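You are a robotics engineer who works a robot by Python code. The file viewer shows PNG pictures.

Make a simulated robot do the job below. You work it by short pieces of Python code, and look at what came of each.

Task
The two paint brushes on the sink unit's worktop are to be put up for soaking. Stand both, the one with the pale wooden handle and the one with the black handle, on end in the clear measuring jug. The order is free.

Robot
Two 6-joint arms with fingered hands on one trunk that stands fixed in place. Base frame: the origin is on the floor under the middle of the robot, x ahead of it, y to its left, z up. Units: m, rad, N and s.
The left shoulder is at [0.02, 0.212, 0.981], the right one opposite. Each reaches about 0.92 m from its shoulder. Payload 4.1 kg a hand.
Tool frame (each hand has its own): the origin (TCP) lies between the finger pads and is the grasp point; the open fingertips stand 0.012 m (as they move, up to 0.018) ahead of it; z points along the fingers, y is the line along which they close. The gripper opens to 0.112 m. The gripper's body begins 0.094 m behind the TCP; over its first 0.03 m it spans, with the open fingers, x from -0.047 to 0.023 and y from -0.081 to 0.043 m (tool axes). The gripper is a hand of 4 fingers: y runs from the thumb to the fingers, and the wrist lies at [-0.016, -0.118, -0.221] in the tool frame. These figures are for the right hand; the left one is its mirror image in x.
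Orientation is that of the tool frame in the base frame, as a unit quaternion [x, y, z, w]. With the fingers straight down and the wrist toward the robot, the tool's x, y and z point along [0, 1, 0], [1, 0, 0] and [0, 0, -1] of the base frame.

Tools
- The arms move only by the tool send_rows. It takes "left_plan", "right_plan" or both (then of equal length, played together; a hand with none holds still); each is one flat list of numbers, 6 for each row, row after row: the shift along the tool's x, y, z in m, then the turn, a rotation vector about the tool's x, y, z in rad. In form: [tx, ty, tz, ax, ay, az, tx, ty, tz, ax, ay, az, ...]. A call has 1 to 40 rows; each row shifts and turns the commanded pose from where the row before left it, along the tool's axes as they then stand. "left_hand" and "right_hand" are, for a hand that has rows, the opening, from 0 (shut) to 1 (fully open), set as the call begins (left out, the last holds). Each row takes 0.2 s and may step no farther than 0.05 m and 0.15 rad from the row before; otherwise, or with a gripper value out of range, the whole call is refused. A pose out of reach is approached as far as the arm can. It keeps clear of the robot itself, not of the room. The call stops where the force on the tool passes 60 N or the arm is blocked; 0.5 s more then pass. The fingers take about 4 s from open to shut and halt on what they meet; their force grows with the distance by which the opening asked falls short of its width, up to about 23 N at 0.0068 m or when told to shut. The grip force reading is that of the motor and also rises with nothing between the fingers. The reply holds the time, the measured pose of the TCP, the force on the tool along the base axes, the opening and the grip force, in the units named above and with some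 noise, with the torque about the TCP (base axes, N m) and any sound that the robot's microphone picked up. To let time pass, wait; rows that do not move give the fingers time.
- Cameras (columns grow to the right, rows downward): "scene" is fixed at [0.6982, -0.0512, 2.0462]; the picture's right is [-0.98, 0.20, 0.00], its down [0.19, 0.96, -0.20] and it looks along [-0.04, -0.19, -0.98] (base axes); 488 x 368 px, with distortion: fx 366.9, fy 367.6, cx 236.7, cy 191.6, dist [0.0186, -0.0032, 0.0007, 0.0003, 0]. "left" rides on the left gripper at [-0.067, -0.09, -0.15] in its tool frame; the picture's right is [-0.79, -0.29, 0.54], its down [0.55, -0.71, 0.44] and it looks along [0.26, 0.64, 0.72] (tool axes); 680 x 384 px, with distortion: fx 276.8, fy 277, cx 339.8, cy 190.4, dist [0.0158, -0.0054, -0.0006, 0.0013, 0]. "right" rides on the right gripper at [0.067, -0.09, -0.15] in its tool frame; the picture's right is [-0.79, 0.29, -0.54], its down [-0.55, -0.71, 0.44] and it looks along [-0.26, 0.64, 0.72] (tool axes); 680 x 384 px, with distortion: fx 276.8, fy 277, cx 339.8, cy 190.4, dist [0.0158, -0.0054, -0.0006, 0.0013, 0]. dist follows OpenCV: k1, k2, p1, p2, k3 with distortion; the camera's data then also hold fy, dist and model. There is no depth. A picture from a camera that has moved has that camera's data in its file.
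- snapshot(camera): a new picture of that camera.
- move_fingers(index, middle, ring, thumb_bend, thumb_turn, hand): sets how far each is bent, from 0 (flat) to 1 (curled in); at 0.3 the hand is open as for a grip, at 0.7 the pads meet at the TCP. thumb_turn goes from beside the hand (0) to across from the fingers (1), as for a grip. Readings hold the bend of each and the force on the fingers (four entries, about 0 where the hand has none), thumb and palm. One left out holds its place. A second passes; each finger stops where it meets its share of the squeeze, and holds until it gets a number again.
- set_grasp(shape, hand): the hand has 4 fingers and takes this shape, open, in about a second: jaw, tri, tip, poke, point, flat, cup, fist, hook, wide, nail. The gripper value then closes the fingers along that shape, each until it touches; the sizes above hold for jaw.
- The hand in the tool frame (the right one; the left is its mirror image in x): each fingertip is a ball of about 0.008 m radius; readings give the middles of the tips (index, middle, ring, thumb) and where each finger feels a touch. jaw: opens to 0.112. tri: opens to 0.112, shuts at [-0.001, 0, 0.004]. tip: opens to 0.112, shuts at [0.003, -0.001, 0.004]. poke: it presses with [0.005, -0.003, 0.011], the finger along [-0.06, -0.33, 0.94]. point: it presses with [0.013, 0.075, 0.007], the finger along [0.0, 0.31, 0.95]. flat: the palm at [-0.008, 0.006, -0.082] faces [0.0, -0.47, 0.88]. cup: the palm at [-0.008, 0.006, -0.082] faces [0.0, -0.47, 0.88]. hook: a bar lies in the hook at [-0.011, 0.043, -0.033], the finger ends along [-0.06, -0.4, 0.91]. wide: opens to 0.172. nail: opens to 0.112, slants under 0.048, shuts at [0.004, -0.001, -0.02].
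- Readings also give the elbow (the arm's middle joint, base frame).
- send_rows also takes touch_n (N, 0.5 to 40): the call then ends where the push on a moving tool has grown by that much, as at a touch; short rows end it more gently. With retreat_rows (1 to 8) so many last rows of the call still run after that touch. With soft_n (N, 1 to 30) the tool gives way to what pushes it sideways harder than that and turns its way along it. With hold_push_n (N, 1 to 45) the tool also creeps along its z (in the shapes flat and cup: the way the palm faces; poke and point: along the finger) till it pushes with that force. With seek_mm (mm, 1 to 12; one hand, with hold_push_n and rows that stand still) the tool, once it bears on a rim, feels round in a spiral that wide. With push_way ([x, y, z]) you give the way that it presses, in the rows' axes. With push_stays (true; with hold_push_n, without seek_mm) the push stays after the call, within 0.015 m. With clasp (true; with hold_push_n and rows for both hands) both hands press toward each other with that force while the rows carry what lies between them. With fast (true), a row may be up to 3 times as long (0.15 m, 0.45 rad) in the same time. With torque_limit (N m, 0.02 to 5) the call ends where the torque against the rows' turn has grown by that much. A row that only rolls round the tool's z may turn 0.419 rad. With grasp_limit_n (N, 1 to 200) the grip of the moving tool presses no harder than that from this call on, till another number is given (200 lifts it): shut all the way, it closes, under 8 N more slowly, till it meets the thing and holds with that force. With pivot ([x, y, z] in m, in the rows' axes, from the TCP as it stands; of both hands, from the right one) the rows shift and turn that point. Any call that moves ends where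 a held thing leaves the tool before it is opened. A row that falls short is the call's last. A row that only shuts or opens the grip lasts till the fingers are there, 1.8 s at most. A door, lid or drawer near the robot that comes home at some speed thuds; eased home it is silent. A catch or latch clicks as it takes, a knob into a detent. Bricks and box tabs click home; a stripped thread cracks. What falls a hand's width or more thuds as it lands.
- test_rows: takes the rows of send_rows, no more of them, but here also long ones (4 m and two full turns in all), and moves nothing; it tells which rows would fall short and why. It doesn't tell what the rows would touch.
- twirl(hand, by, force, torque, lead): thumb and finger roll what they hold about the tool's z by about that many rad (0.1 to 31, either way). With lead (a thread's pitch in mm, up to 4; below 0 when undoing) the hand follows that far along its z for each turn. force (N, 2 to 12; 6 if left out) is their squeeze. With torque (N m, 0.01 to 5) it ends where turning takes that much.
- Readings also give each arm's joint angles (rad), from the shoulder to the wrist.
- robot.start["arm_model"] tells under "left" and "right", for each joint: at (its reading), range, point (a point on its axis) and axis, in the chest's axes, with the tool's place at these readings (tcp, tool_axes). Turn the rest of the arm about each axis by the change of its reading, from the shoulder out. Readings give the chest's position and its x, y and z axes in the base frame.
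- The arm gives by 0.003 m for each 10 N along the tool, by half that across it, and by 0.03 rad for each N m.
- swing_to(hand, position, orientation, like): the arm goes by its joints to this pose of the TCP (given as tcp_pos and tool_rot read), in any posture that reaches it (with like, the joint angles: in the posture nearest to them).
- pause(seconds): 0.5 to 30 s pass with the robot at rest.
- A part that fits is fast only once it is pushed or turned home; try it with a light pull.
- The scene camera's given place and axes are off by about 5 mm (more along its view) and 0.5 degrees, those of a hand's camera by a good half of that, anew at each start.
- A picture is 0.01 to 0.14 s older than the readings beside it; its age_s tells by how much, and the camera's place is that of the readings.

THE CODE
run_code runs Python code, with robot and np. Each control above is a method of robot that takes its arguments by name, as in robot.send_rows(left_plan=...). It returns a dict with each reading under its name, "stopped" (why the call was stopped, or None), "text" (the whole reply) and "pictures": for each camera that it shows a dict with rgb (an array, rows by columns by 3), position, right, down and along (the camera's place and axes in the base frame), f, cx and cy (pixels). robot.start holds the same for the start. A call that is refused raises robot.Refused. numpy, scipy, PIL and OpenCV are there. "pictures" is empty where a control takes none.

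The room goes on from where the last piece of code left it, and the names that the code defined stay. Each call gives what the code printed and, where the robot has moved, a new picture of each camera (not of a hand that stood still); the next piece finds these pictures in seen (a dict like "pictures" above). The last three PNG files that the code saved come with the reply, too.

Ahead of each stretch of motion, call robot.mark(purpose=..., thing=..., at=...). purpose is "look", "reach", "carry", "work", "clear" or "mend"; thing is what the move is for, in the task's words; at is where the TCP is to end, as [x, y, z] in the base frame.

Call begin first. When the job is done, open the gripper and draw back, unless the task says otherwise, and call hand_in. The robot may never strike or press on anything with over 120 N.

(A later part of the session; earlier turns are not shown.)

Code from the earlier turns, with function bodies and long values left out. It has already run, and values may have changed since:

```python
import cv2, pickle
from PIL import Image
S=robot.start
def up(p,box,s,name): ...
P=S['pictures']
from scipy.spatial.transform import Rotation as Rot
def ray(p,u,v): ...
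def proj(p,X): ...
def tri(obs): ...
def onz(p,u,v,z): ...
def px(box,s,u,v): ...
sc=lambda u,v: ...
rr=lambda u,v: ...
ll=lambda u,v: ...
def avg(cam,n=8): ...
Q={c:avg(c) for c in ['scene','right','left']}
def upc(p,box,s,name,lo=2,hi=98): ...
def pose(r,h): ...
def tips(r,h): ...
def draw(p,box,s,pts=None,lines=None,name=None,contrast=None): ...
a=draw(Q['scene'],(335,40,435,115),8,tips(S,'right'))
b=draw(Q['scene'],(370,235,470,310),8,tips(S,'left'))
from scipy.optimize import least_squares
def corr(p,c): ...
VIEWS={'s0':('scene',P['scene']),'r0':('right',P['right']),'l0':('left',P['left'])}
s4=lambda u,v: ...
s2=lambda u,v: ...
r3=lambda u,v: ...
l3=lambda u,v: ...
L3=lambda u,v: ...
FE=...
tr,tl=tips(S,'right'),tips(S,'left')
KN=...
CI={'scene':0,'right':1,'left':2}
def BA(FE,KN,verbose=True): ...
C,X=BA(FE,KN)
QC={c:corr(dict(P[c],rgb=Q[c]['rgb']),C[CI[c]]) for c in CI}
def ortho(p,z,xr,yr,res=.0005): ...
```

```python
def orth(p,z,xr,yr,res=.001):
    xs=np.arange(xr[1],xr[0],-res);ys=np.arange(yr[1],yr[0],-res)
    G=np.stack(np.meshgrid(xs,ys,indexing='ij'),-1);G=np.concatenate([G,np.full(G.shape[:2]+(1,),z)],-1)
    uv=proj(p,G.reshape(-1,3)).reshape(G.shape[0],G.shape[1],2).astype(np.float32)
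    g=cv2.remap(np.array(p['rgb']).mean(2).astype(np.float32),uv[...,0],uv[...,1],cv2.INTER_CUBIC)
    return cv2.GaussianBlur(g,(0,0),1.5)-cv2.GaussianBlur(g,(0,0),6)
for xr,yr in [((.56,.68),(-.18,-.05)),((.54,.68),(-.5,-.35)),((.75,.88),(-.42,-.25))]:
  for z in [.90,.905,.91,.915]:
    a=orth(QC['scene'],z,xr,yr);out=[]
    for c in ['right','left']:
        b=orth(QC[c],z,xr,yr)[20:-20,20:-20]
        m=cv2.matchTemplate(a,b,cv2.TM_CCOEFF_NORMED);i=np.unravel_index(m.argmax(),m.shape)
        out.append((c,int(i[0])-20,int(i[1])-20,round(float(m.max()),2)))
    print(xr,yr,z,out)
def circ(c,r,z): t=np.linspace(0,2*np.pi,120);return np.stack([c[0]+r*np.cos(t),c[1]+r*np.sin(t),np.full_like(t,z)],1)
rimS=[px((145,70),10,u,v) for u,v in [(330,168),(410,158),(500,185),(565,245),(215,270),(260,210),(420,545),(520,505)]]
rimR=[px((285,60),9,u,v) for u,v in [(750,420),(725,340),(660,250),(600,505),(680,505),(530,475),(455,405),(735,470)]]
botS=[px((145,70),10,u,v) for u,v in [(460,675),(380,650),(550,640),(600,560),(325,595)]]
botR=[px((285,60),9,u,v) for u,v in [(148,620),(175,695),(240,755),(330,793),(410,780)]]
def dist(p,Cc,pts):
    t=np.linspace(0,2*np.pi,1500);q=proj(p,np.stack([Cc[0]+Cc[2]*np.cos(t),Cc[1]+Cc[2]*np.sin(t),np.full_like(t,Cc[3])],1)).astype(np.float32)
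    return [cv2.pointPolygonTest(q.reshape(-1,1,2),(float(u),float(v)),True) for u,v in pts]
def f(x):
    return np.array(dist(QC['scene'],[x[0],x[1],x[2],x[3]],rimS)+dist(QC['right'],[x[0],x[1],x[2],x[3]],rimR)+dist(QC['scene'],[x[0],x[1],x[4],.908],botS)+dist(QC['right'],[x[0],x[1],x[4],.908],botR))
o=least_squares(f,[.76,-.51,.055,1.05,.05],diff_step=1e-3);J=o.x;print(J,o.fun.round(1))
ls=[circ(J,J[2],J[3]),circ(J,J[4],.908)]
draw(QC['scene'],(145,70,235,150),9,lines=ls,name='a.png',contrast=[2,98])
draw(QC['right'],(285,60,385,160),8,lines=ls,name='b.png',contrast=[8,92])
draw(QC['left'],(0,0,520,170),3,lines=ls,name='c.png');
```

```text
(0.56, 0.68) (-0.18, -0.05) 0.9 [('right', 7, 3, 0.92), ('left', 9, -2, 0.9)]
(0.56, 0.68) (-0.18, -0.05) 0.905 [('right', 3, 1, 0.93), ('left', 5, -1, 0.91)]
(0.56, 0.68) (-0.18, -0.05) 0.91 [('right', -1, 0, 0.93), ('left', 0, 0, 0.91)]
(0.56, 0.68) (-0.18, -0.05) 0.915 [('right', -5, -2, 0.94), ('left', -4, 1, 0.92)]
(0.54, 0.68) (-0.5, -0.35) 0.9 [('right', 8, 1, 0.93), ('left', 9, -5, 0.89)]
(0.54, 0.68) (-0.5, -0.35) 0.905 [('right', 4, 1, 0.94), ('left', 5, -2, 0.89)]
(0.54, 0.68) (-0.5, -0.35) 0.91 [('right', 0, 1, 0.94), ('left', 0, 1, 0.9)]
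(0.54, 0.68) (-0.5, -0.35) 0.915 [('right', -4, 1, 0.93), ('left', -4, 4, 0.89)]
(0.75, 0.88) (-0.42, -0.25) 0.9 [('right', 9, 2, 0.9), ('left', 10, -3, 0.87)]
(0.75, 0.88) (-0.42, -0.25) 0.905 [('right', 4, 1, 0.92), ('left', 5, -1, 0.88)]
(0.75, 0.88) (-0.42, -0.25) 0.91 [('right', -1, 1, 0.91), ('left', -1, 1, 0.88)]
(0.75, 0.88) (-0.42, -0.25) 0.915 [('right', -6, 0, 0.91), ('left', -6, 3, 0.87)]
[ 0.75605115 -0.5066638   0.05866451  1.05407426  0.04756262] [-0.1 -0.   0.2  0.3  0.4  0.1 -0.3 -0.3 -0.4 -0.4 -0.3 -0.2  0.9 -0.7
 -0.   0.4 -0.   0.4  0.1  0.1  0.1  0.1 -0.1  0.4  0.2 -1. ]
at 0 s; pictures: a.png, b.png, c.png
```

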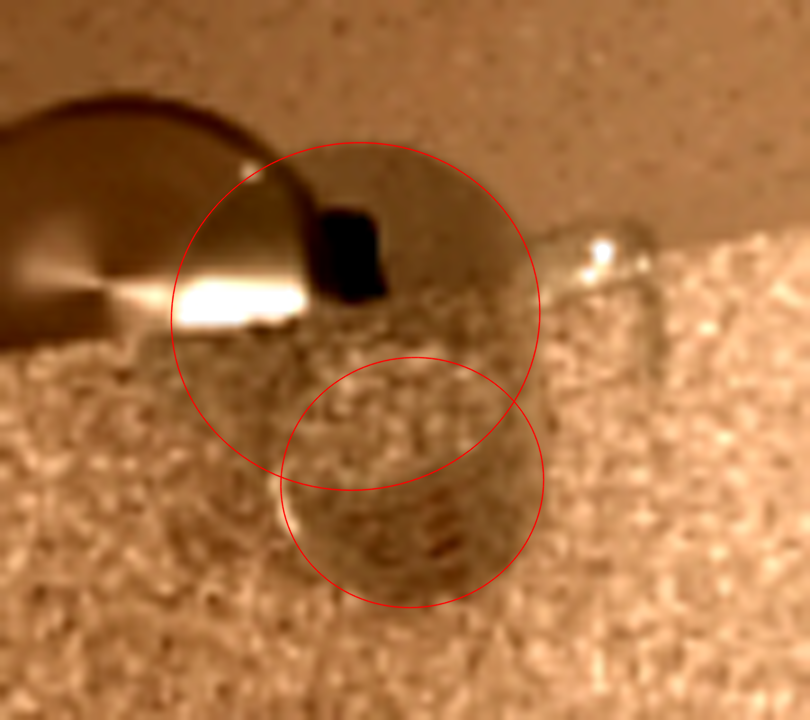

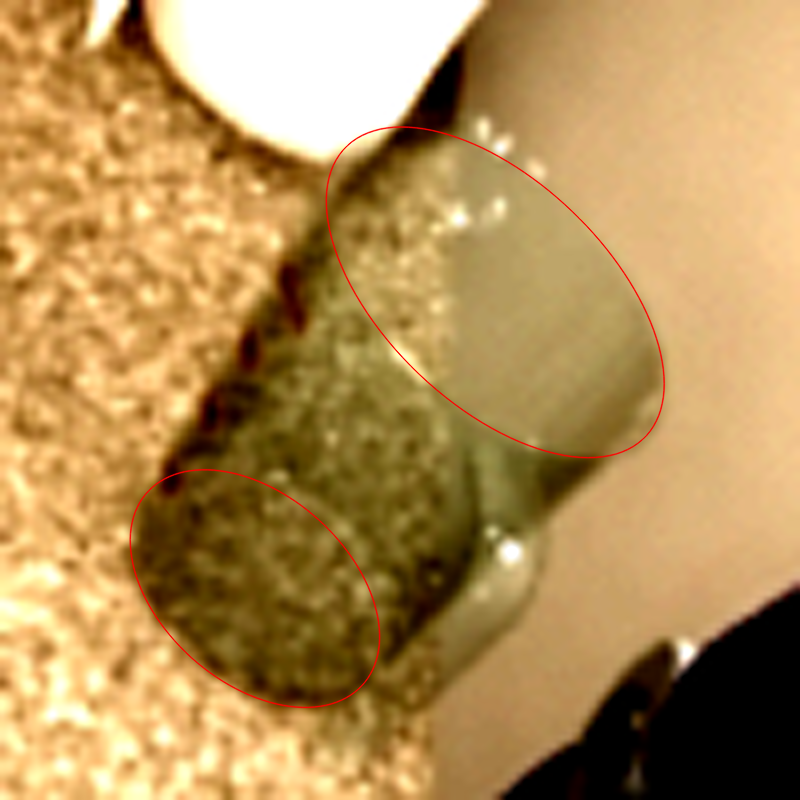

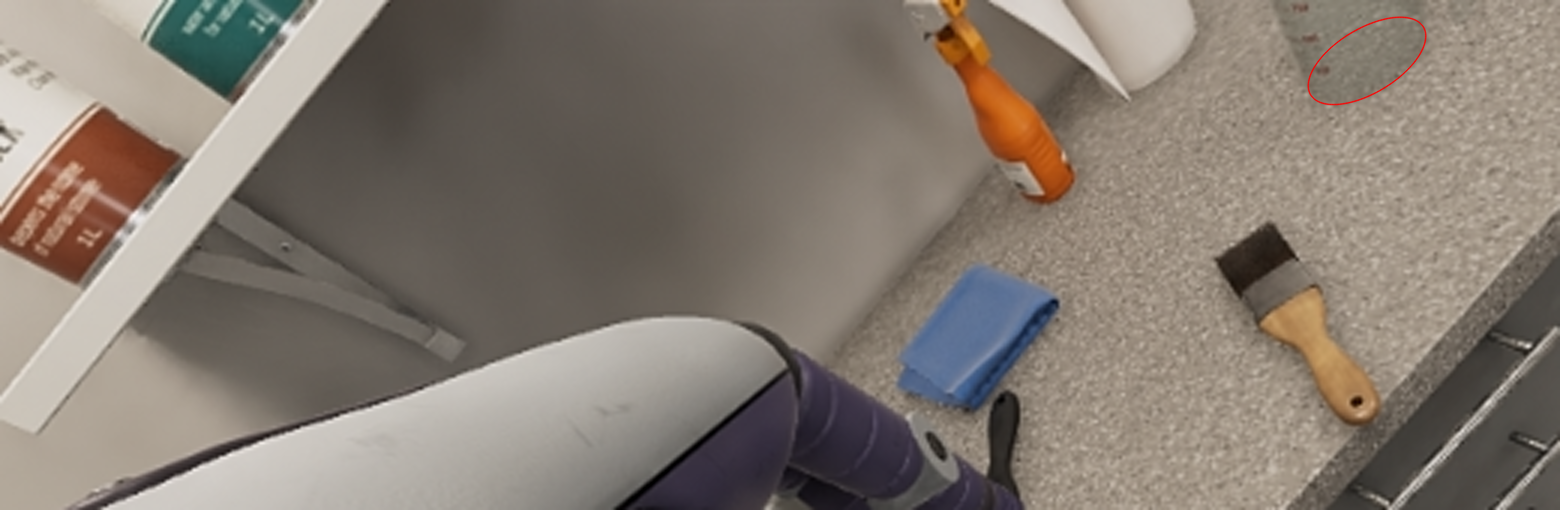

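```python
AM=S['arm_model'];CH=np.array([0,0,.981])
def rod(a,t):
    K=np.array([[0,-a[2],a[1]],[a[2],0,-a[0]],[-a[1],a[0],0]]);return np.eye(3)+np.sin(t)*K+(1-np.cos(t))*K@K
MD={}
for h in AM:
    m=AM[h];ax=np.array(m['axis'],float);n=np.linalg.norm(ax,axis=1);n[n==0]=1
    MD[h]=dict(at=np.array(m['at']),ax=ax/n[:,None],pt=np.array(m['point'])+CH,tcp=np.array(m['tcp'])+CH,R=np.array(m['tool_axes']).T,rg=np.array(m['range']))
ID=[0,1,3,4,5,6]
def fk(h,q):
    m=MD[h];R=np.eye(3);t=np.zeros(3);pts=[];axs=[]
    for i in ID:
        pts.append(R@m['pt'][i]+t);axs.append(R@m['ax'][i])
        Ri=rod(m['ax'][i],q[i]-m['at'][i]);t=R@(m['pt'][i]-Ri@m['pt'][i])+t;R=R@Ri
    return R@m['tcp']+t,R@m['R'],np.array(pts),np.array(axs)
def ik(h,p,R,q0,it=60):
    q=np.array(q0,float);m=MD[h]
    for k in range(it):
        a,B,pts,axs=fk(h,q);e=np.concatenate([p-a,.3*Rot.from_matrix(R@B.T).as_rotvec()])
        if np.linalg.norm(e)<1e-4:break
        Jm=np.vstack([np.cross(axs,a-pts).T,.3*axs.T])
        d=Jm.T@np.linalg.solve(Jm@Jm.T+(1e-5+.05*e@e)*np.eye(6),e);d*=min(1,.4/np.abs(d).max())
        q[ID]+=d;q=np.clip(q,m['rg'][:,0],m['rg'][:,1])
    return q,np.linalg.norm(e)
rng=np.random.default_rng(0)
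def allik(h,p,R,n=14):
    m=MD[h];sol=[]
    for k in range(n):
        q0=m['at'] if k==0 else rng.uniform(m['rg'][:,0],m['rg'][:,1])*.8
        q,e=ik(h,p,R,q0,40)
        if e<1e-3 and not any(np.abs(q-s).max()<.1 for s in sol):sol.append(q)
    return sol
# shelf edge
def plane(p,a,b):
    o,d1=ray(p,*a);_,d2=ray(p,*b);n=np.cross(d1,d2);return n,n@o
n1,d1=plane(QC['scene'],(86,15),(123,367));n2,d2=plane(QC['left'],(106,0),(0,133))
for y in [-.5,0,.3]: print('shelf',np.linalg.solve(np.array([n1,n2,[0,1,0]]),[d1,d2,y]))
print('shelf corner',onz(QC['scene'],86,15,1.45))
Wend=np.array([.513,-.209,.918]);Wd=np.array([.901,-.434,0]);Wd/=np.linalg.norm(Wd)
Bend=np.array([.830,-.097,.918]);Bd=np.array([-.716,.698,0]);Bd/=np.linalg.norm(Bd)
def graspR(d,sgn,tilt,roll=0):
    # sgn: bristles along sgn*tool x ; tilt>0: fingers lean toward bristles
    z=np.array([0,0,-1.])*np.cos(tilt)+d*np.sin(tilt);x=sgn*(d*np.cos(tilt)+np.array([0,0,1.])*np.sin(tilt))
    R=np.stack([x,np.cross(z,x),z],1)
    return rod(sgn*d,-roll)@R
np.set_printoptions(precision=3,suppress=True,linewidth=160)
for nm,e,d in [('wood',Wend,Wd),('black',Bend,Bd)]:
  for h in ['right','left']:
    for sgn in [-1,1]:
      for tilt in [-30,-15,0,15,30,45]:
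        s=allik(h,e+d*.045,graspR(d,sgn,np.radians(tilt)),8)
        if s: print(nm,h,sgn,tilt,[x[ID].round(2).tolist() for x in s])
```

```text
shelf [ 0.88895665 -0.5         1.40899309]
shelf [0.90684794 0.         1.40819597]
shelf [0.91758272 0.3        1.4077177 ]
shelf corner [ 0.8746 -0.5271  1.45  ]
wood right -1 -30 [[0.11, 0.95, 0.7, 0.44, 1.65, -1.04]]
wood right -1 -15 [[0.07, 0.74, 1.09, 0.36, 1.27, -1.21], [0.28, 0.72, 1.28, -2.77, -1.18, 1.67]]
wood right -1 0 [[0.02, 0.58, 1.41, 0.31, 0.91, -1.35]]
wood right -1 15 [[-0.03, 0.46, 1.68, 0.29, 0.54, -1.47], [0.22, 0.44, 1.89, -2.54, -0.46, 1.13]]
wood right -1 30 [[-0.01, 0.35, 2.18, -0.97, -0.12, -0.41]]
wood right -1 45 [[-0.12, 0.36, 2.21, 0.02, -0.31, -1.47], [0.14, 0.37, 2.0, 2.03, 0.21, 2.63]]
wood right 1 -15 [[-0.27, 1.06, 0.86, -0.63, 1.96, 2.28]]
wood right 1 0 [[-0.33, 0.88, 1.28, -0.72, 1.67, 2.6], [-0.18, 0.92, 0.91, 2.3, -1.81, -0.88]]
wood right 1 15 [[-0.38, 0.78, 1.6, -0.88, 1.47, 2.94], [-0.24, 0.81, 1.2, 2.19, -1.6, -0.56]]
wood right 1 30 [[-0.3, 0.77, 1.41, 2.02, -1.48, -0.22], [-0.41, 0.73, 1.85, -1.1, 1.37, -2.97]]
wood right 1 45 [[-0.36, 0.78, 1.58, 1.83, -1.45, 0.14], [-0.43, 0.74, 2.03, -1.32, 1.38, -2.58]]
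wood left -1 30 [[-0.99, 1.25, 1.13, -1.06, 1.29, 2.76], [-0.89, 1.31, 0.63, 2.11, -1.44, -0.81]]
wood left -1 45 [[-0.93, 1.21, 0.97, 1.89, -1.25, -0.36]]
wood left 1 15 [[-0.66, 1.29, 0.45, 0.33, 1.27, -1.51], [-0.48, 1.25, 0.7, -2.77, -1.14, 1.38]]
wood left 1 30 [[-0.49, 1.01, 1.31, -2.5, -0.6, 0.92], [-0.67, 1.04, 1.04, 0.43, 0.74, -1.82]]
wood left 1 45 [[-0.59, 0.9, 1.72, -1.43, -0.33, -0.25], [-0.65, 0.95, 1.3, 0.77, 0.42, -2.33]]
black right 1 -30 [[-0.34, 1.17, 0.74, -0.63, 0.59, -0.37], [-0.17, 1.24, 0.39, 2.83, -0.76, 2.33]]
at 0 s; pictures: none, as the robot has not moved
```

```python
qb=np.array([-.34,1.17,0,.74,-.63,.59,-.37])
for s in [.04,.05,.06,.07,.09,.14]:
  for tilt in [-20,-10,0,10]:
    out=[]
    for roll in [-25,-15,-10,0,10,15,25]:
        R=graspR(Bd,1,np.radians(tilt),np.radians(roll))
        q,e=ik('right',Bend+Bd*s,R,qb)
        if e<1e-3: out.append((roll,round(q[3],2)))
    print(s,tilt,out)
print(graspR(Bd,1,0,np.radians(-15)))
def placeR(sgn,az,pitch):
    z=np.array([np.cos(az)*np.cos(pitch),np.sin(az)*np.cos(pitch),-np.sin(pitch)])
    x=np.array([0,0,-1.])*sgn;x=x-z*(x@z);x/=np.linalg.norm(x)
    return np.stack([x,np.cross(z,x),z],1)
for sgn in [-1,1]:
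  for az in [-90,-60,-30,0,30,60]:
    for pitch in [0,25]:
        R=placeR(sgn,np.radians(az),np.radians(pitch))
        print(sgn,az,pitch,[[x[ID].round(2).tolist() for x in allik('right',np.array([.756,-.507,z]),R,7)] for z in [1.25,1.09]])
```

```text
0.04 -20 [(10, np.float64(0.68)), (15, np.float64(0.84)), (25, np.float64(1.25))]
0.04 -10 [(15, np.float64(0.33)), (25, np.float64(0.69))]
0.04 0 []
0.04 10 []
0.05 -20 [(10, np.float64(0.78)), (15, np.float64(0.92)), (25, np.float64(1.27))]
0.05 -10 [(15, np.float64(0.51)), (25, np.float64(0.76))]
0.05 0 [(25, np.float64(0.37))]
0.05 10 []
0.06 -20 [(10, np.float64(0.87)), (15, np.float64(1.0)), (25, np.float64(1.29))]
0.06 -10 [(10, np.float64(0.28)), (15, np.float64(0.62)), (25, np.float64(0.82))]
0.06 0 [(25, np.float64(0.51))]
0.06 10 []
0.07 -20 [(0, np.float64(0.3)), (10, np.float64(0.94)), (15, np.float64(1.08)), (25, np.float64(1.3))]
0.07 -10 [(10, np.float64(0.51)), (15, np.float64(0.71)), (25, np.float64(0.87))]
0.07 0 [(25, np.float64(0.6))]
0.07 10 []
0.09 -20 [(0, np.float64(0.69)), (10, np.float64(1.09)), (25, np.float64(1.31))]
0.09 -10 [(10, np.float64(0.72)), (15, np.float64(0.86)), (25, np.float64(0.97))]
0.09 0 [(15, np.float64(0.48)), (25, np.float64(0.74))]
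0.09 10 [(25, np.float64(0.35))]
0.14 -20 [(-10, np.float64(0.36)), (0, np.float64(1.04)), (10, np.float64(1.43)), (15, np.float64(1.35)), (25, np.float64(1.34))]
0.14 -10 [(0, np.float64(0.7)), (10, np.float64(1.04)), (15, np.float64(1.13)), (25, np.float64(1.49))]
0.14 0 [(10, np.float64(0.75)), (15, np.float64(0.87)), (25, np.float64(1.0))]
0.14 10 [(10, np.float64(0.27)), (15, np.float64(0.57)), (25, np.float64(0.79))]
[[-0.716  0.674 -0.181]
 [ 0.698  0.692 -0.185]
 [ 0.    -0.259 -0.966]]
-1 -90 0 [[], []]
-1 -90 25 [[], []]
-1 -60 0 [[], []]
-1 -60 25 [[], []]
-1 -30 0 [[[0.01, 1.23, 0.05, -1.78, 1.08, 2.83]], [[0.03, 0.98, 0.73, 1.16, -1.19, 0.16], [0.13, 0.93, 1.21, -2.16, 1.32, -2.54]]]
-1 -30 25 [[], [[0.04, 1.03, 0.29, 1.68, -1.21, -0.67]]]
-1 0 0 [[[0.13, 0.6, 0.85, 1.36, -0.49, -0.16], [0.25, 0.56, 1.27, -2.46, 0.59, -2.53]], [[0.16, 0.71, 1.25, 0.68, -0.74, 0.65], [0.37, 0.7, 1.49, -2.82, 0.85, -2.13]]]
-1 0 25 [[[0.06, 0.66, 0.85, -1.33, 0.72, 2.37], [0.18, 0.84, 0.07, 2.4, -0.94, -1.54]], [[0.21, 0.66, 0.94, 1.73, -0.55, -0.67]]]
-1 30 0 [[[0.31, 0.58, 1.12, -0.88, -0.26, 2.09], [0.3, 0.63, 0.7, 0.76, 0.27, 0.49]], [[0.38, 0.69, 1.36, -0.49, -0.59, 1.66], [0.53, 0.72, 1.01, 2.01, 0.46, -0.81]]]
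-1 30 25 [[], [[0.34, 0.62, 1.26, -0.92, -0.07, 1.84], [0.29, 0.65, 1.01, 0.07, 0.17, 0.86]]]
-1 60 0 [[], []]
-1 60 25 [[], []]
1 -90 0 [[], [[0.1, 0.96, 1.04, -2.23, 1.05, 0.51]]]
1 -90 25 [[], [[0.04, 0.96, 0.76, -1.61, 0.88, 0.19]]]
1 -60 0 [[[0.2, 0.58, 1.12, -2.56, 0.32, 0.66], [0.15, 0.62, 0.72, 1.95, -0.25, 2.4]], [[0.11, 0.69, 1.22, 0.54, -0.55, -2.41]]]
1 -60 25 [[], [[0.25, 0.64, 1.27, -2.14, 0.23, 0.57]]]
1 -30 0 [[[0.32, 0.55, 1.13, -1.44, -0.44, -0.51], [0.26, 0.62, 0.62, 0.81, 0.52, -2.67]], [[0.36, 0.63, 1.45, -0.86, -0.65, -1.2], [0.45, 0.67, 1.0, 1.65, 0.56, 2.67]]]
1 -30 25 [[], [[0.44, 0.65, 1.12, -2.01, -0.48, 0.2], [0.29, 0.71, 0.7, 0.53, 0.63, -2.24]]]
1 0 0 [[], [[0.62, 1.09, 0.4, -1.82, -1.26, -0.13]]]
1 0 25 [[], []]
1 30 0 [[], []]
1 30 25 [[], []]
1 60 0 [[], []]
1 60 25 [[], []]
at 0 s; pictures: none, as the robot has not moved
```

```python
from scipy.spatial.transform import Slerp
def rows(p0,R0,poses):
    out=[]
    for p,R in poses:
        out+=list(R0.T@(p-p0))+list(Rot.from_matrix(R0.T@R).as_rotvec());p0,R0=p,R
    a=np.array(out).reshape(-1,6)
    assert np.linalg.norm(a[:,:3],axis=1).max()<.05 and np.linalg.norm(a[:,3:],axis=1).max()<.15,(np.linalg.norm(a[:,:3],axis=1).max(),np.linalg.norm(a[:,3:],axis=1).max())
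    return [float(x) for x in out]
def ease(n): t=np.arange(1,n+1)/n;return .35*t+.65*(3*t**2-2*t**3)
def bez(pts,t):
    pts=[np.array(p,float) for p in pts]
    while len(pts)>1: pts=[a*(1-t)+b*t for a,b in zip(pts[:-1],pts[1:])]
    return pts[0]
def slerp(R0,R1,t): return R0@Rot.from_rotvec(t*Rot.from_matrix(R0.T@R1).as_rotvec()).as_matrix()
def path(pts,R0,R1,n): return [(bez(pts,t),slerp(R0,R1,t)) for t in ease(n)]
def det(q):
    a,B,pts,axs=fk('right',q);return np.linalg.det(np.vstack([np.cross(axs,a-pts).T,axs.T]))
def follow(q,poses,every=1):
    for i,(p,R) in enumerate(poses):
        q,e=ik('right',p,R,q)
        if i%every==0 or i==len(poses)-1 or e>1e-3: print(i,p,q[ID],'e %.4f det %.4f'%(e,det(q)))
    return q
def show(r):
    for k in ['t','stopped','right_tcp_pos','right_tool_rot','right_contact_force','right_torque','right_grip_width','right_gripper_force','right_bend','right_finger forces','right_fingertips','right_joint angles']: print(k,r.get(k))
    print([l for l in r['text'].split('\n') if not l.startswith(('left_','t:','chest')) and l.split(':')[0] not in S])
p0,R0=pose(S,'right');q0=np.array(S['right_joint angles'])
RW=graspR(Wd,-1,np.radians(3));GW=Wend+Wd*.038
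pre=GW+[0,0,.06]
ps=path([p0,pre+[-.03,-.015,.14],pre],R0,RW,16)
qpre=follow(q0,ps,3)
print(robot.test_rows(right_plan=rows(p0,R0,ps)))
for az in [-20,-10,0,10,20]:
  for pitch in [0,10,20]:
    R=placeR(-1,np.radians(az),np.radians(pitch));u=np.array([np.cos(np.radians(az)),np.sin(np.radians(az)),0])
    print(az,pitch,[[(x[ID].round(2).tolist(),round(float(det(x)),3)) for x in allik('right',np.array([.756,-.507,z])+u*o,R,8)] for z,o in [(1.26,0),(1.09,.045)]])
```

```text
0 [ 0.317 -0.342  1.25 ] [-0.586 -0.302  1.68  -0.764  1.473  0.739] e 0.0000 det 0.0203
3 [ 0.378 -0.311  1.205] [-0.43  -0.204  1.743 -0.631  1.165  0.504] e 0.0000 det 0.0237
6 [ 0.45  -0.275  1.141] [-0.281 -0.025  1.736 -0.394  0.879  0.061] e 0.0000 det 0.0252
9 [ 0.506 -0.246  1.072] [-0.164  0.192  1.616 -0.058  0.799 -0.542] e 0.0000 det 0.0288
12 [ 0.537 -0.231  1.013] [-0.083  0.377  1.477  0.173  0.879 -1.026] e 0.0000 det 0.0356
15 [ 0.547 -0.225  0.978] [-0.044  0.481  1.399  0.254  0.957 -1.267] e 0.0000 det 0.0399
{'stopped': None, 'text': 'every row is in reach\nright fingertips at the last pose, as now bent (base frame): [[0.565, -0.164, 0.973], [0.586, -0.173, 0.974], [0.607, -0.183, 0.979], [0.52, -0.284, 0.976]]', 'every row is in reach': '', 'right fingertips at the last pose, as now bent (base frame)': [[0.565, -0.164, 0.973], [0.586, -0.173, 0.974], [0.607, -0.183, 0.979], [0.52, -0.284, 0.976]], 'pictures': {}}
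-20 0 [[([0.0, 0.79, 0.52, 1.4, -0.92, -0.31], -0.022)], [([0.1, 1.02, 0.6, 1.16, -0.92, 0.1], -0.027), ([0.2, 0.97, 1.07, -2.28, 1.06, -2.55], 0.038)]]
-20 10 [[([0.01, 0.87, 0.21, 1.71, -0.98, -0.78], -0.01)], [([0.1, 1.0, 0.49, 1.43, -0.9, -0.27], -0.023), ([0.17, 0.93, 1.04, -2.08, 0.99, -2.82], 0.034)]]
-20 20 [[], [([0.12, 1.07, 0.2, 1.75, -0.95, -0.74], -0.01)]]
-10 0 [[([0.15, 0.62, 1.21, -2.22, 0.81, -2.74], 0.032), ([0.06, 0.67, 0.72, 1.39, -0.72, -0.23], -0.024)], [([0.13, 0.91, 0.81, 1.02, -0.77, 0.28], -0.029)]]
-10 10 [[([0.07, 0.69, 0.54, 1.75, -0.76, -0.7], -0.02)], [([0.14, 0.88, 0.72, 1.35, -0.71, -0.15], -0.026)]]
-10 20 [[([0.03, 0.7, 0.84, -1.53, 0.86, 2.65], 0.018)], [([0.15, 0.9, 0.55, 1.71, -0.74, -0.63], -0.022)]]
0 0 [[([0.13, 0.6, 0.82, 1.43, -0.48, -0.23], -0.017)], [([0.16, 0.84, 0.95, 0.82, -0.63, 0.47], -0.026), ([0.34, 0.82, 1.25, -2.74, 0.75, -2.22], 0.035)]]
0 10 [[([0.16, 0.61, 0.67, 1.93, -0.53, -0.83], -0.017)], [([0.18, 0.81, 0.84, 1.26, -0.51, -0.07], -0.02), ([0.3, 0.77, 1.25, -2.51, 0.63, -2.52], 0.03)]]
0 20 [[([0.09, 0.61, 0.98, -1.51, 0.63, 2.61], 0.018), ([0.17, 0.7, 0.39, 2.27, -0.75, -1.31], -0.013)], [([0.21, 0.81, 0.7, 1.77, -0.52, -0.69], -0.02)]]
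10 0 [[([0.24, 0.56, 0.82, 1.68, -0.21, -0.46], -0.008), ([0.34, 0.53, 1.17, -2.79, 0.31, -2.24], 0.014)], [([0.2, 0.8, 1.05, 0.52, -0.5, 0.75], -0.021)]]
10 10 [[([0.29, 0.57, 0.74, 2.39, -0.31, -1.27], -0.012), ([0.27, 0.52, 1.17, -2.15, 0.27, -2.97], 0.013)], [([0.23, 0.77, 0.9, 1.16, -0.29, 0.01], -0.011), ([0.38, 0.74, 1.21, -2.85, 0.42, -2.25], 0.021)]]
10 20 [[([0.14, 0.57, 0.99, -1.31, 0.43, 2.38], 0.012), ([0.28, 0.65, 0.5, 2.62, -0.59, -1.61], -0.012)], [([0.33, 0.72, 1.2, -2.39, 0.34, -2.79], 0.018), ([0.29, 0.77, 0.78, 2.01, -0.29, -0.95], -0.014)]]
20 0 [[], [([0.25, 0.78, 1.15, 0.07, -0.46, 1.17], -0.021)]]
20 10 [[], [([0.25, 0.75, 0.94, 0.71, -0.13, 0.43], -0.003)]]
20 20 [[([0.15, 0.62, 0.76, -0.64, 0.42, 1.66], 0.007)], []]
at 0 s; pictures: scene
```

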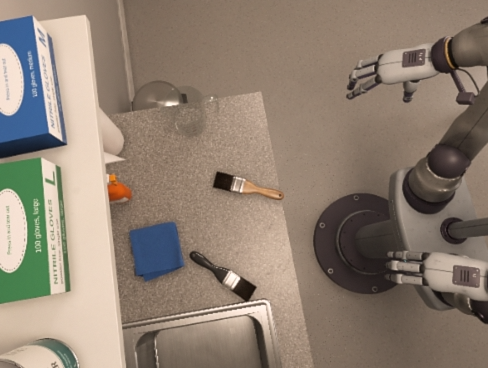

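```python
robot.mark(purpose='reach',thing='paint brush with the pale wooden handle',at=GW.tolist())
r=robot.send_rows(right_plan=rows(p0,R0,ps),right_hand=.43);CMD=ps[-1];show(r)
LOG=[r]
def hc(n=4):
    return corr(avg('right',n),C[1])
def scn(n=4): return corr(avg('scene',n),C[0])
H1raw=avg('right',4);H1=corr(H1raw,C[1])
t=tips(r,'right');t2=t.copy();t2[:,2]=.918
draw(H1,(100,0,600,384),3,np.vstack([t,t2,[X['hw'],X['wc1'],X['wc2']]]),[np.array([Wend,Wend+Wd*.221])],'a.png');
```

```text
t 3.6
stopped None
right_tcp_pos [0.5478, -0.2267, 0.9777]
right_tool_rot [0.223, 0.974, -0.004, 0.025]
right_contact_force [-1.4, 0.3, -0.1]
right_torque [0.0, -0.02, 0.04]
right_grip_width 0.0487
right_gripper_force 0.1
right_bend [0.53, 0.53, 0.52, 0.52, 1.0]
right_finger forces [0.0, 0.0, 0.0, 0.0, 0.0, 0.1]
right_fingertips [[0.0089, 0.0313, 0.0039], [-0.0108, 0.0317, 0.0044], [-0.0314, 0.0329, 0.0006], [0.0006, -0.0321, 0.0036]]
right_joint angles [-0.042, 0.483, 0.0, 1.391, 0.257, 0.963, -1.267]
["right joints allow a turn about the tool's z of: [0.524, -1.047]"]
at 4 s; pictures: scene, right, a.png
```

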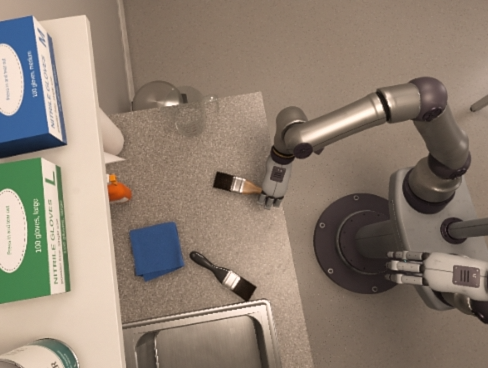

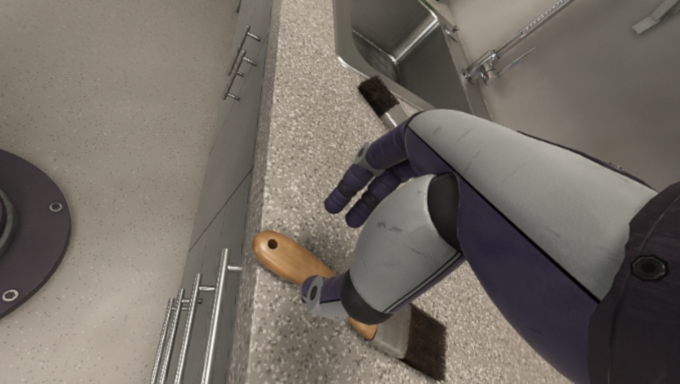

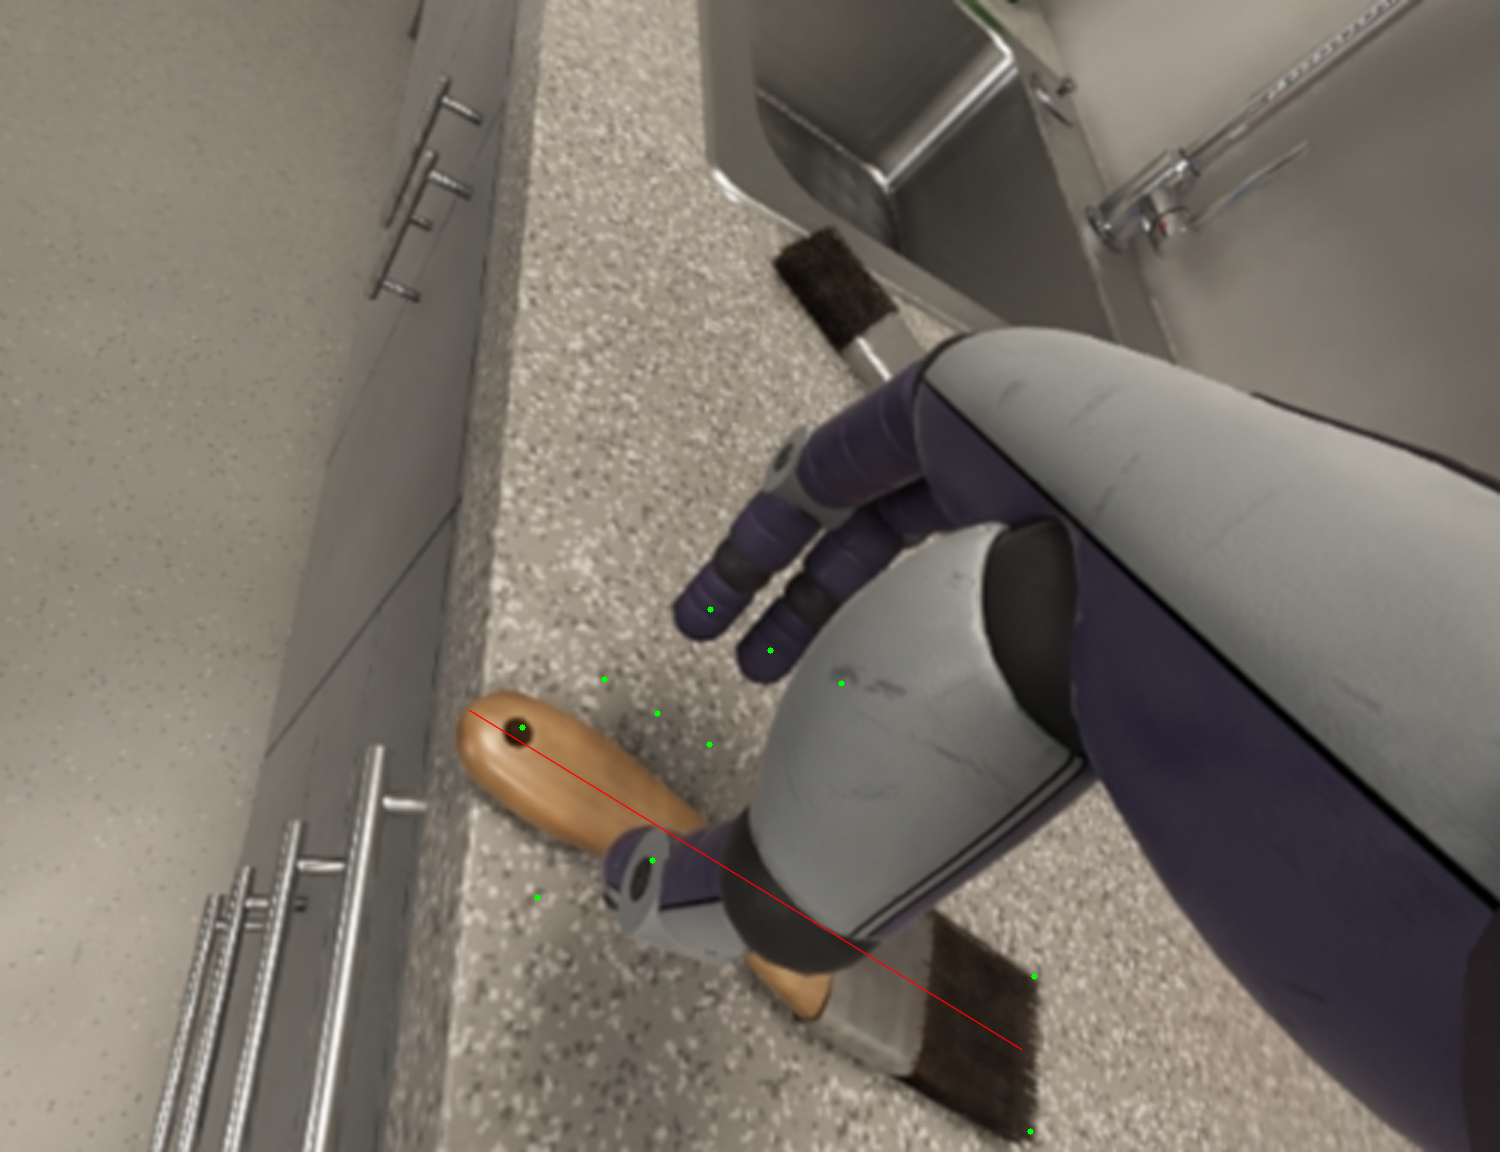

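```python
VIEWS['r1']=('right',H1raw)
g=lambda u,v:('r1',)+px((100,0),3,u,v)
FE['hw'].append(g(517,732));FE['wc1'].append(g(1031,1134));FE['wc2'].append(g(1036,977));FE['h1a'].append(g(376,748));FE['h2a'].append(g(294,823));FE['h3a'].append(g(247,868));FE['h4a'].append(g(215,897))
FE['bolt1'].append(('r1',10,295));FE['bolt2'].append(('r1',55.5,206.7))
C,X=BA(FE,KN)
QC={c:corr(dict(P[c],rgb=Q[c]['rgb']),C[CI[c]]) for c in CI};H1=corr(H1raw,C[1])
for xr,yr in [((.54,.62),(-.12,.02))]:
  for z in [.905,.908,.91,.912,.915]:
    a=orth(H1,z,xr,yr);out=[]
    for c in ['scene','right','left']:
        b=orth(QC[c],z,xr,yr)[15:-15,15:-15]
        m=cv2.matchTemplate(a,b,cv2.TM_CCOEFF_NORMED);i=np.unravel_index(m.argmax(),m.shape)
        out.append((c,int(i[0])-15,int(i[1])-15,round(float(m.max()),2)))
    print(xr,yr,z,out)
Image.fromarray(np.hstack([ortho(p,.918,(.49,.74),(-.34,-.17),.0003) for p in [H1,QC['right'],QC['scene']]])).save('a.png')
```

```text
[[ 0.002  0.     0.001 -0.016  0.002  0.003]
 [ 0.001  0.004 -0.004 -0.001  0.001  0.001]
 [ 0.     0.003 -0.    -0.002  0.006  0.003]]
rms 0.5766793130357928 2.829506867890383
hw [ 0.525 -0.215  0.923]
corner [ 0.508 -0.566  0.912]
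wc1 [ 0.7   -0.326  0.924]
wc2 [ 0.724 -0.283  0.921]
hb [ 0.82  -0.09   0.922]
paper [ 0.98  -0.426  0.916]
h1a [ 0.521 -0.186  0.797]
h1b [ 0.515 -0.387  0.796]
h2a [ 0.521 -0.187  0.654]
h2b [ 0.517 -0.389  0.649]
h3a [ 0.522 -0.187  0.509]
h3b [ 0.517 -0.389  0.503]
h4a [ 0.521 -0.187  0.384]
h4b [ 0.518 -0.39   0.374]
bolt1 [ 0.202 -0.134  0.041]
bolt2 [0.217 0.112 0.04 ]
(0.54, 0.62) (-0.12, 0.02) 0.905 [('scene', -3, -3, 0.81), ('right', 1, -2, 0.75), ('left', 3, -4, 0.91)]
(0.54, 0.62) (-0.12, 0.02) 0.908 [('scene', -1, 0, 0.81), ('right', 0, -1, 0.75), ('left', 2, 0, 0.94)]
(0.54, 0.62) (-0.12, 0.02) 0.91 [('scene', 1, 2, 0.81), ('right', 0, 1, 0.75), ('left', 2, 2, 0.94)]
(0.54, 0.62) (-0.12, 0.02) 0.912 [('scene', 2, 4, 0.78), ('right', 0, 2, 0.76), ('left', 2, 5, 0.92)]
(0.54, 0.62) (-0.12, 0.02) 0.915 [('scene', 5, 7, 0.74), ('right', 0, 4, 0.74), ('left', 1, 8, 0.91)]
at 4 s; pictures: a.png
```

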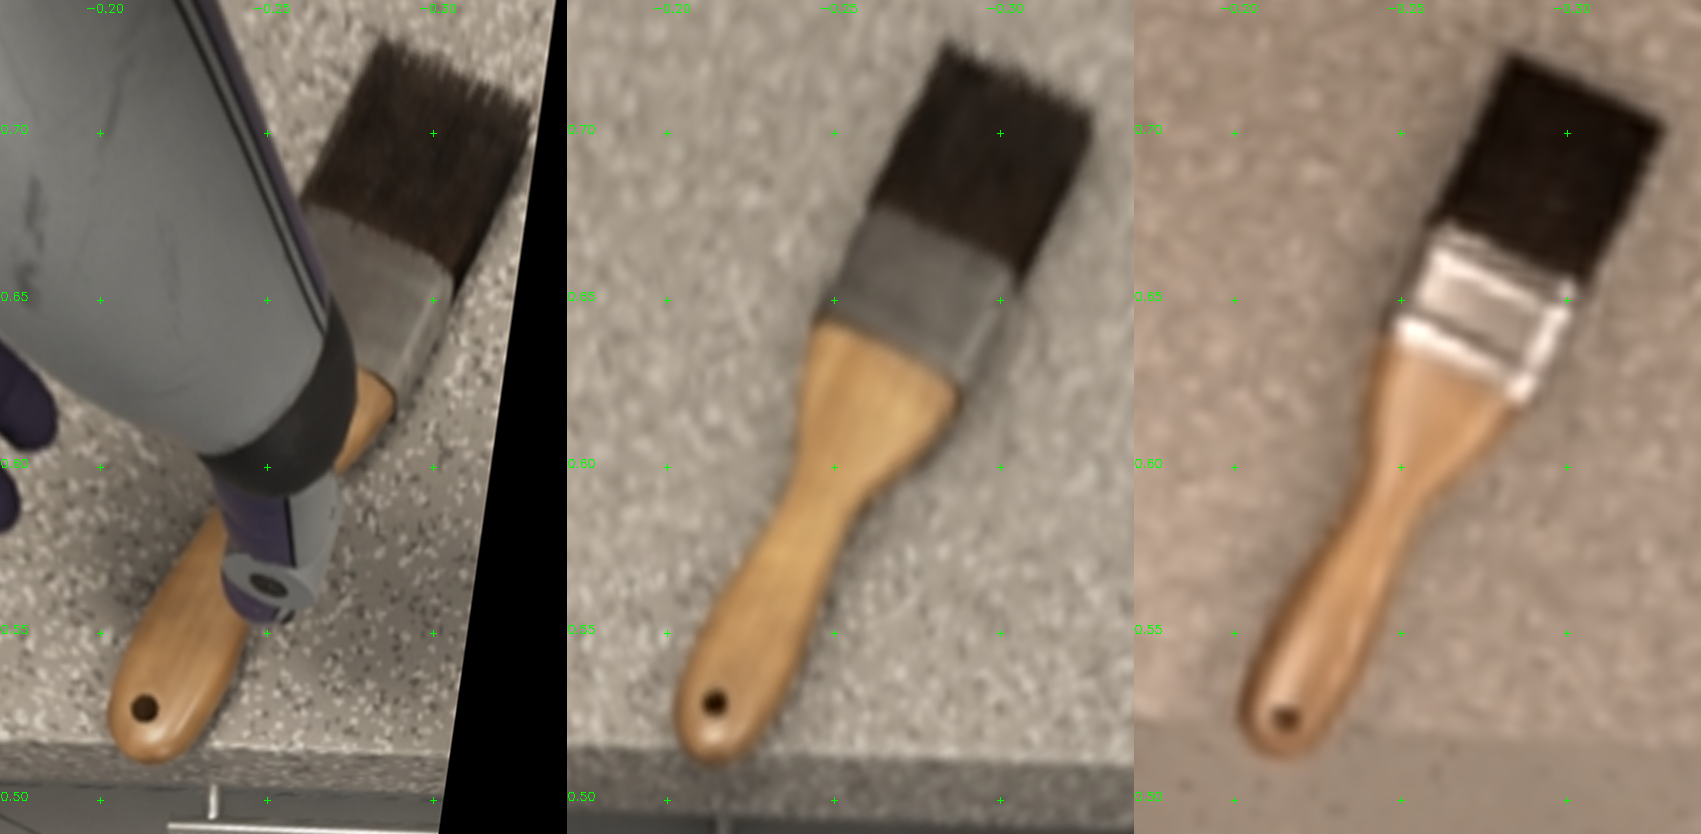

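```python
RW=graspR(Wd,-1,0);GW=Wend+Wd*.037
zs=[.973,.968,.963,.958,.953,.948,.943,.938,.934,.931,.928,.926,.9245,.9235,.9225,.9215,.9205,.9195,.9185,.9175]
ps=[(np.array([*(CMD[0][:2]+(GW[:2]-CMD[0][:2])*min(1,(i+1)/6)),z]),slerp(CMD[1],RW,min(1,(i+1)/6))) for i,z in enumerate(zs)]
r=robot.send_rows(right_plan=rows(*CMD,ps),touch_n=2.5);show(r);LOG.append(r)
```

```text
t 7.5
stopped stopped in row 17 (right hand): the force on the tool changed by as much as was asked; the commanded pose now lies on the row's line, as far along as the tool got
right_tcp_pos [0.5475, -0.2248, 0.9229]
right_tool_rot [0.224, 0.975, -0.002, 0.0]
right_contact_force [-0.1, -1.0, 1.7]
right_torque [0.04, -0.04, -0.02]
right_grip_width 0.0486
right_gripper_force 0.0
right_bend [0.53, 0.53, 0.52, 0.52, 1.0]
right_finger forces [0.0, 1.6, 0.1, 0.1, 0.0, 0.0]
right_fingertips [[0.0089, 0.0313, 0.0039], [-0.0109, 0.031, 0.0048], [-0.0314, 0.0329, 0.0006], [-0.0003, -0.0321, 0.0025]]
right_joint angles [0.005, 0.557, 0.0, 1.438, 0.302, 0.897, -1.333]
['right_touch: [-, [-0.0096, 0.033, 0.0128], -, -]', "right joints allow a turn about the tool's z of: [0.524, -1.222]", "stopped in row 17 (right hand): the force on the tool changed by as much as was asked; the commanded pose now lies on the row's line, as far along as the tool got"]
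at 8 s; pictures: scene, right
```

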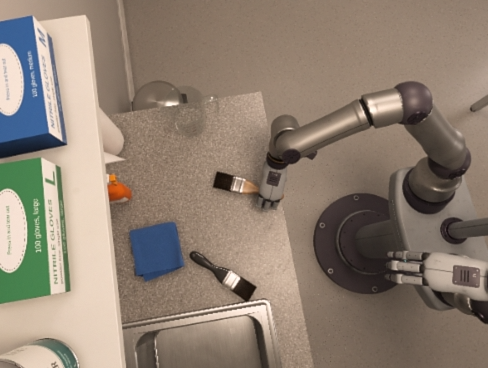

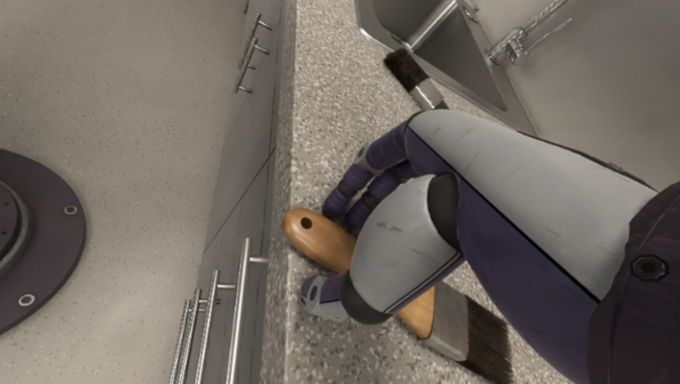

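```python
r=robot.send_rows(right_plan=[0.]*12,right_hand=0,grasp_limit_n=16);show(r);LOG.append(r)
CMD=(np.array([GW[0],GW[1],r['right_tcp_pos'][2]]),RW)
H=hc();draw(H,(240,130,540,384),4,tips(r,'right'),[np.array([Wend,Wend+Wd*.221])],'a.png');
```

```text
t 9.5
stopped None
right_tcp_pos [0.5476, -0.2245, 0.9229]
right_tool_rot [0.223, 0.975, -0.002, 0.001]
right_contact_force [0.1, 0.7, 1.7]
right_torque [0.01, -0.04, 0.04]
right_grip_width 0.0247
right_gripper_force 16.2
right_bend [0.62, 0.63, 0.66, 0.6, 1.0]
right_finger forces [7.7, 5.7, 1.8, 0.1, 14.1, 0.0]
right_fingertips [[0.0082, 0.0195, 0.0043], [-0.011, 0.0184, 0.0043], [-0.0289, 0.0135, -0.0003], [0.0012, -0.0223, 0.0031]]
right_joint angles [0.003, 0.557, 0.0, 1.436, 0.302, 0.897, -1.333]
['right_mean force: [0.17, 0.61, 1.9]', 'right_touch: [[0.0084, 0.0144, 0.0042], [-0.0095, 0.0141, 0.0072], [-0.0294, 0.0111, 0.0029], [0.0009, -0.0172, 0.0031]]', "right joints allow a turn about the tool's z of: [0.524, -1.222]"]
at 10 s; pictures: scene, right, a.png
```

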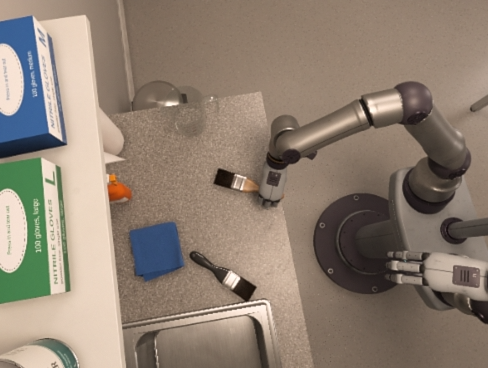

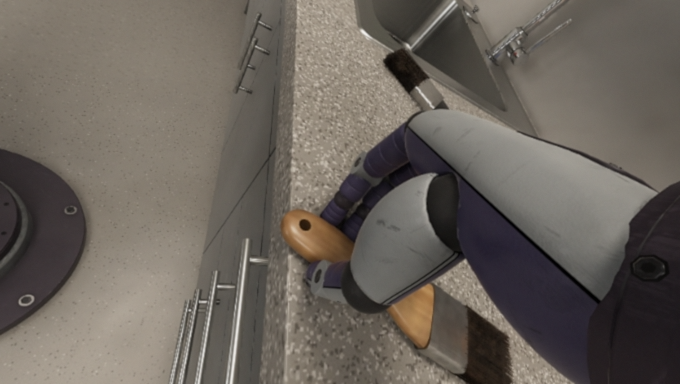

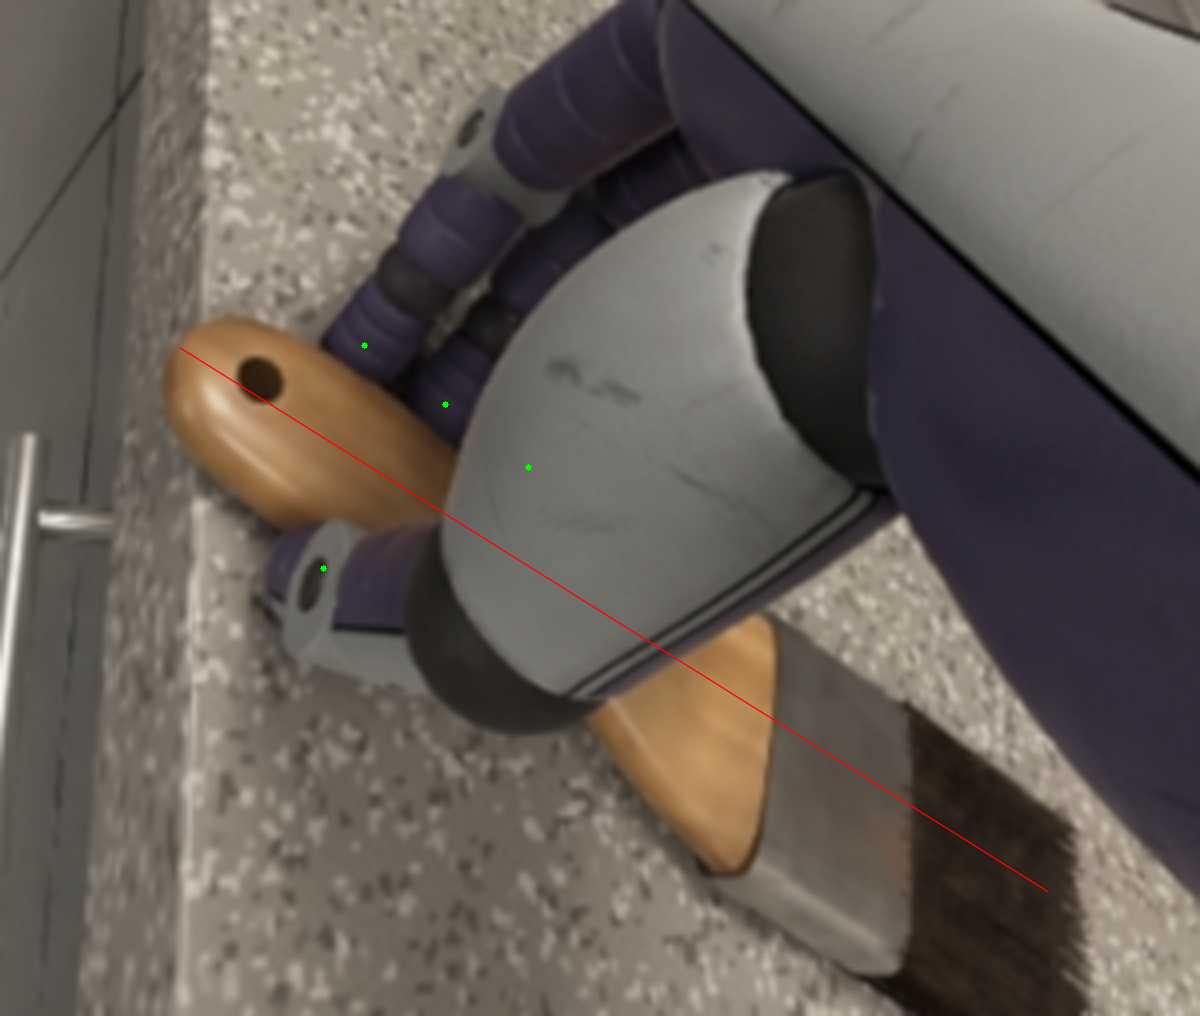

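```python
JC=np.array([.756,-.507,0])
robot.mark(purpose='carry',thing='paint brush with the pale wooden handle',at=[.80,-.51,1.095])
end=CMD[0]+[.03,-.025,.10]
ps=path([CMD[0],CMD[0]+[0,0,.04],end],RW,RW,9)
r=robot.send_rows(right_plan=rows(*CMD,ps)+[0.]*0);CMD=ps[-1];show(r);LOG.append(r)
H=hc();draw(H,(240,130,540,384),4,tips(r,'right'),None,'a.png');
```

```text
t 11.8
stopped None
right_tcp_pos [0.577, -0.251, 1.0226]
right_tool_rot [0.225, 0.974, -0.002, -0.002]
right_contact_force [0.6, 0.4, -0.6]
right_torque [0.05, 0.05, -0.03]
right_grip_width 0.0245
right_gripper_force 16.6
right_bend [0.62, 0.63, 0.66, 0.6, 1.0]
right_finger forces [8.4, 4.5, 0.6, 0.1, 13.7, 0.1]
right_fingertips [[0.0082, 0.0195, 0.0043], [-0.011, 0.0184, 0.0043], [-0.0289, 0.0135, -0.0003], [0.0012, -0.0223, 0.0031]]
right_joint angles [-0.017, 0.595, 0.0, 1.009, 0.239, 1.272, -1.19]
['right_touch: [[0.0088, 0.0138, 0.0042], [-0.0108, 0.0124, 0.0033], [-0.0288, 0.0092, 0.0051], [0.0011, -0.0165, 0.0027]]', "right joints allow a turn about the tool's z of: [0.873, -0.349]"]
at 12 s; pictures: scene, right, a.png
```

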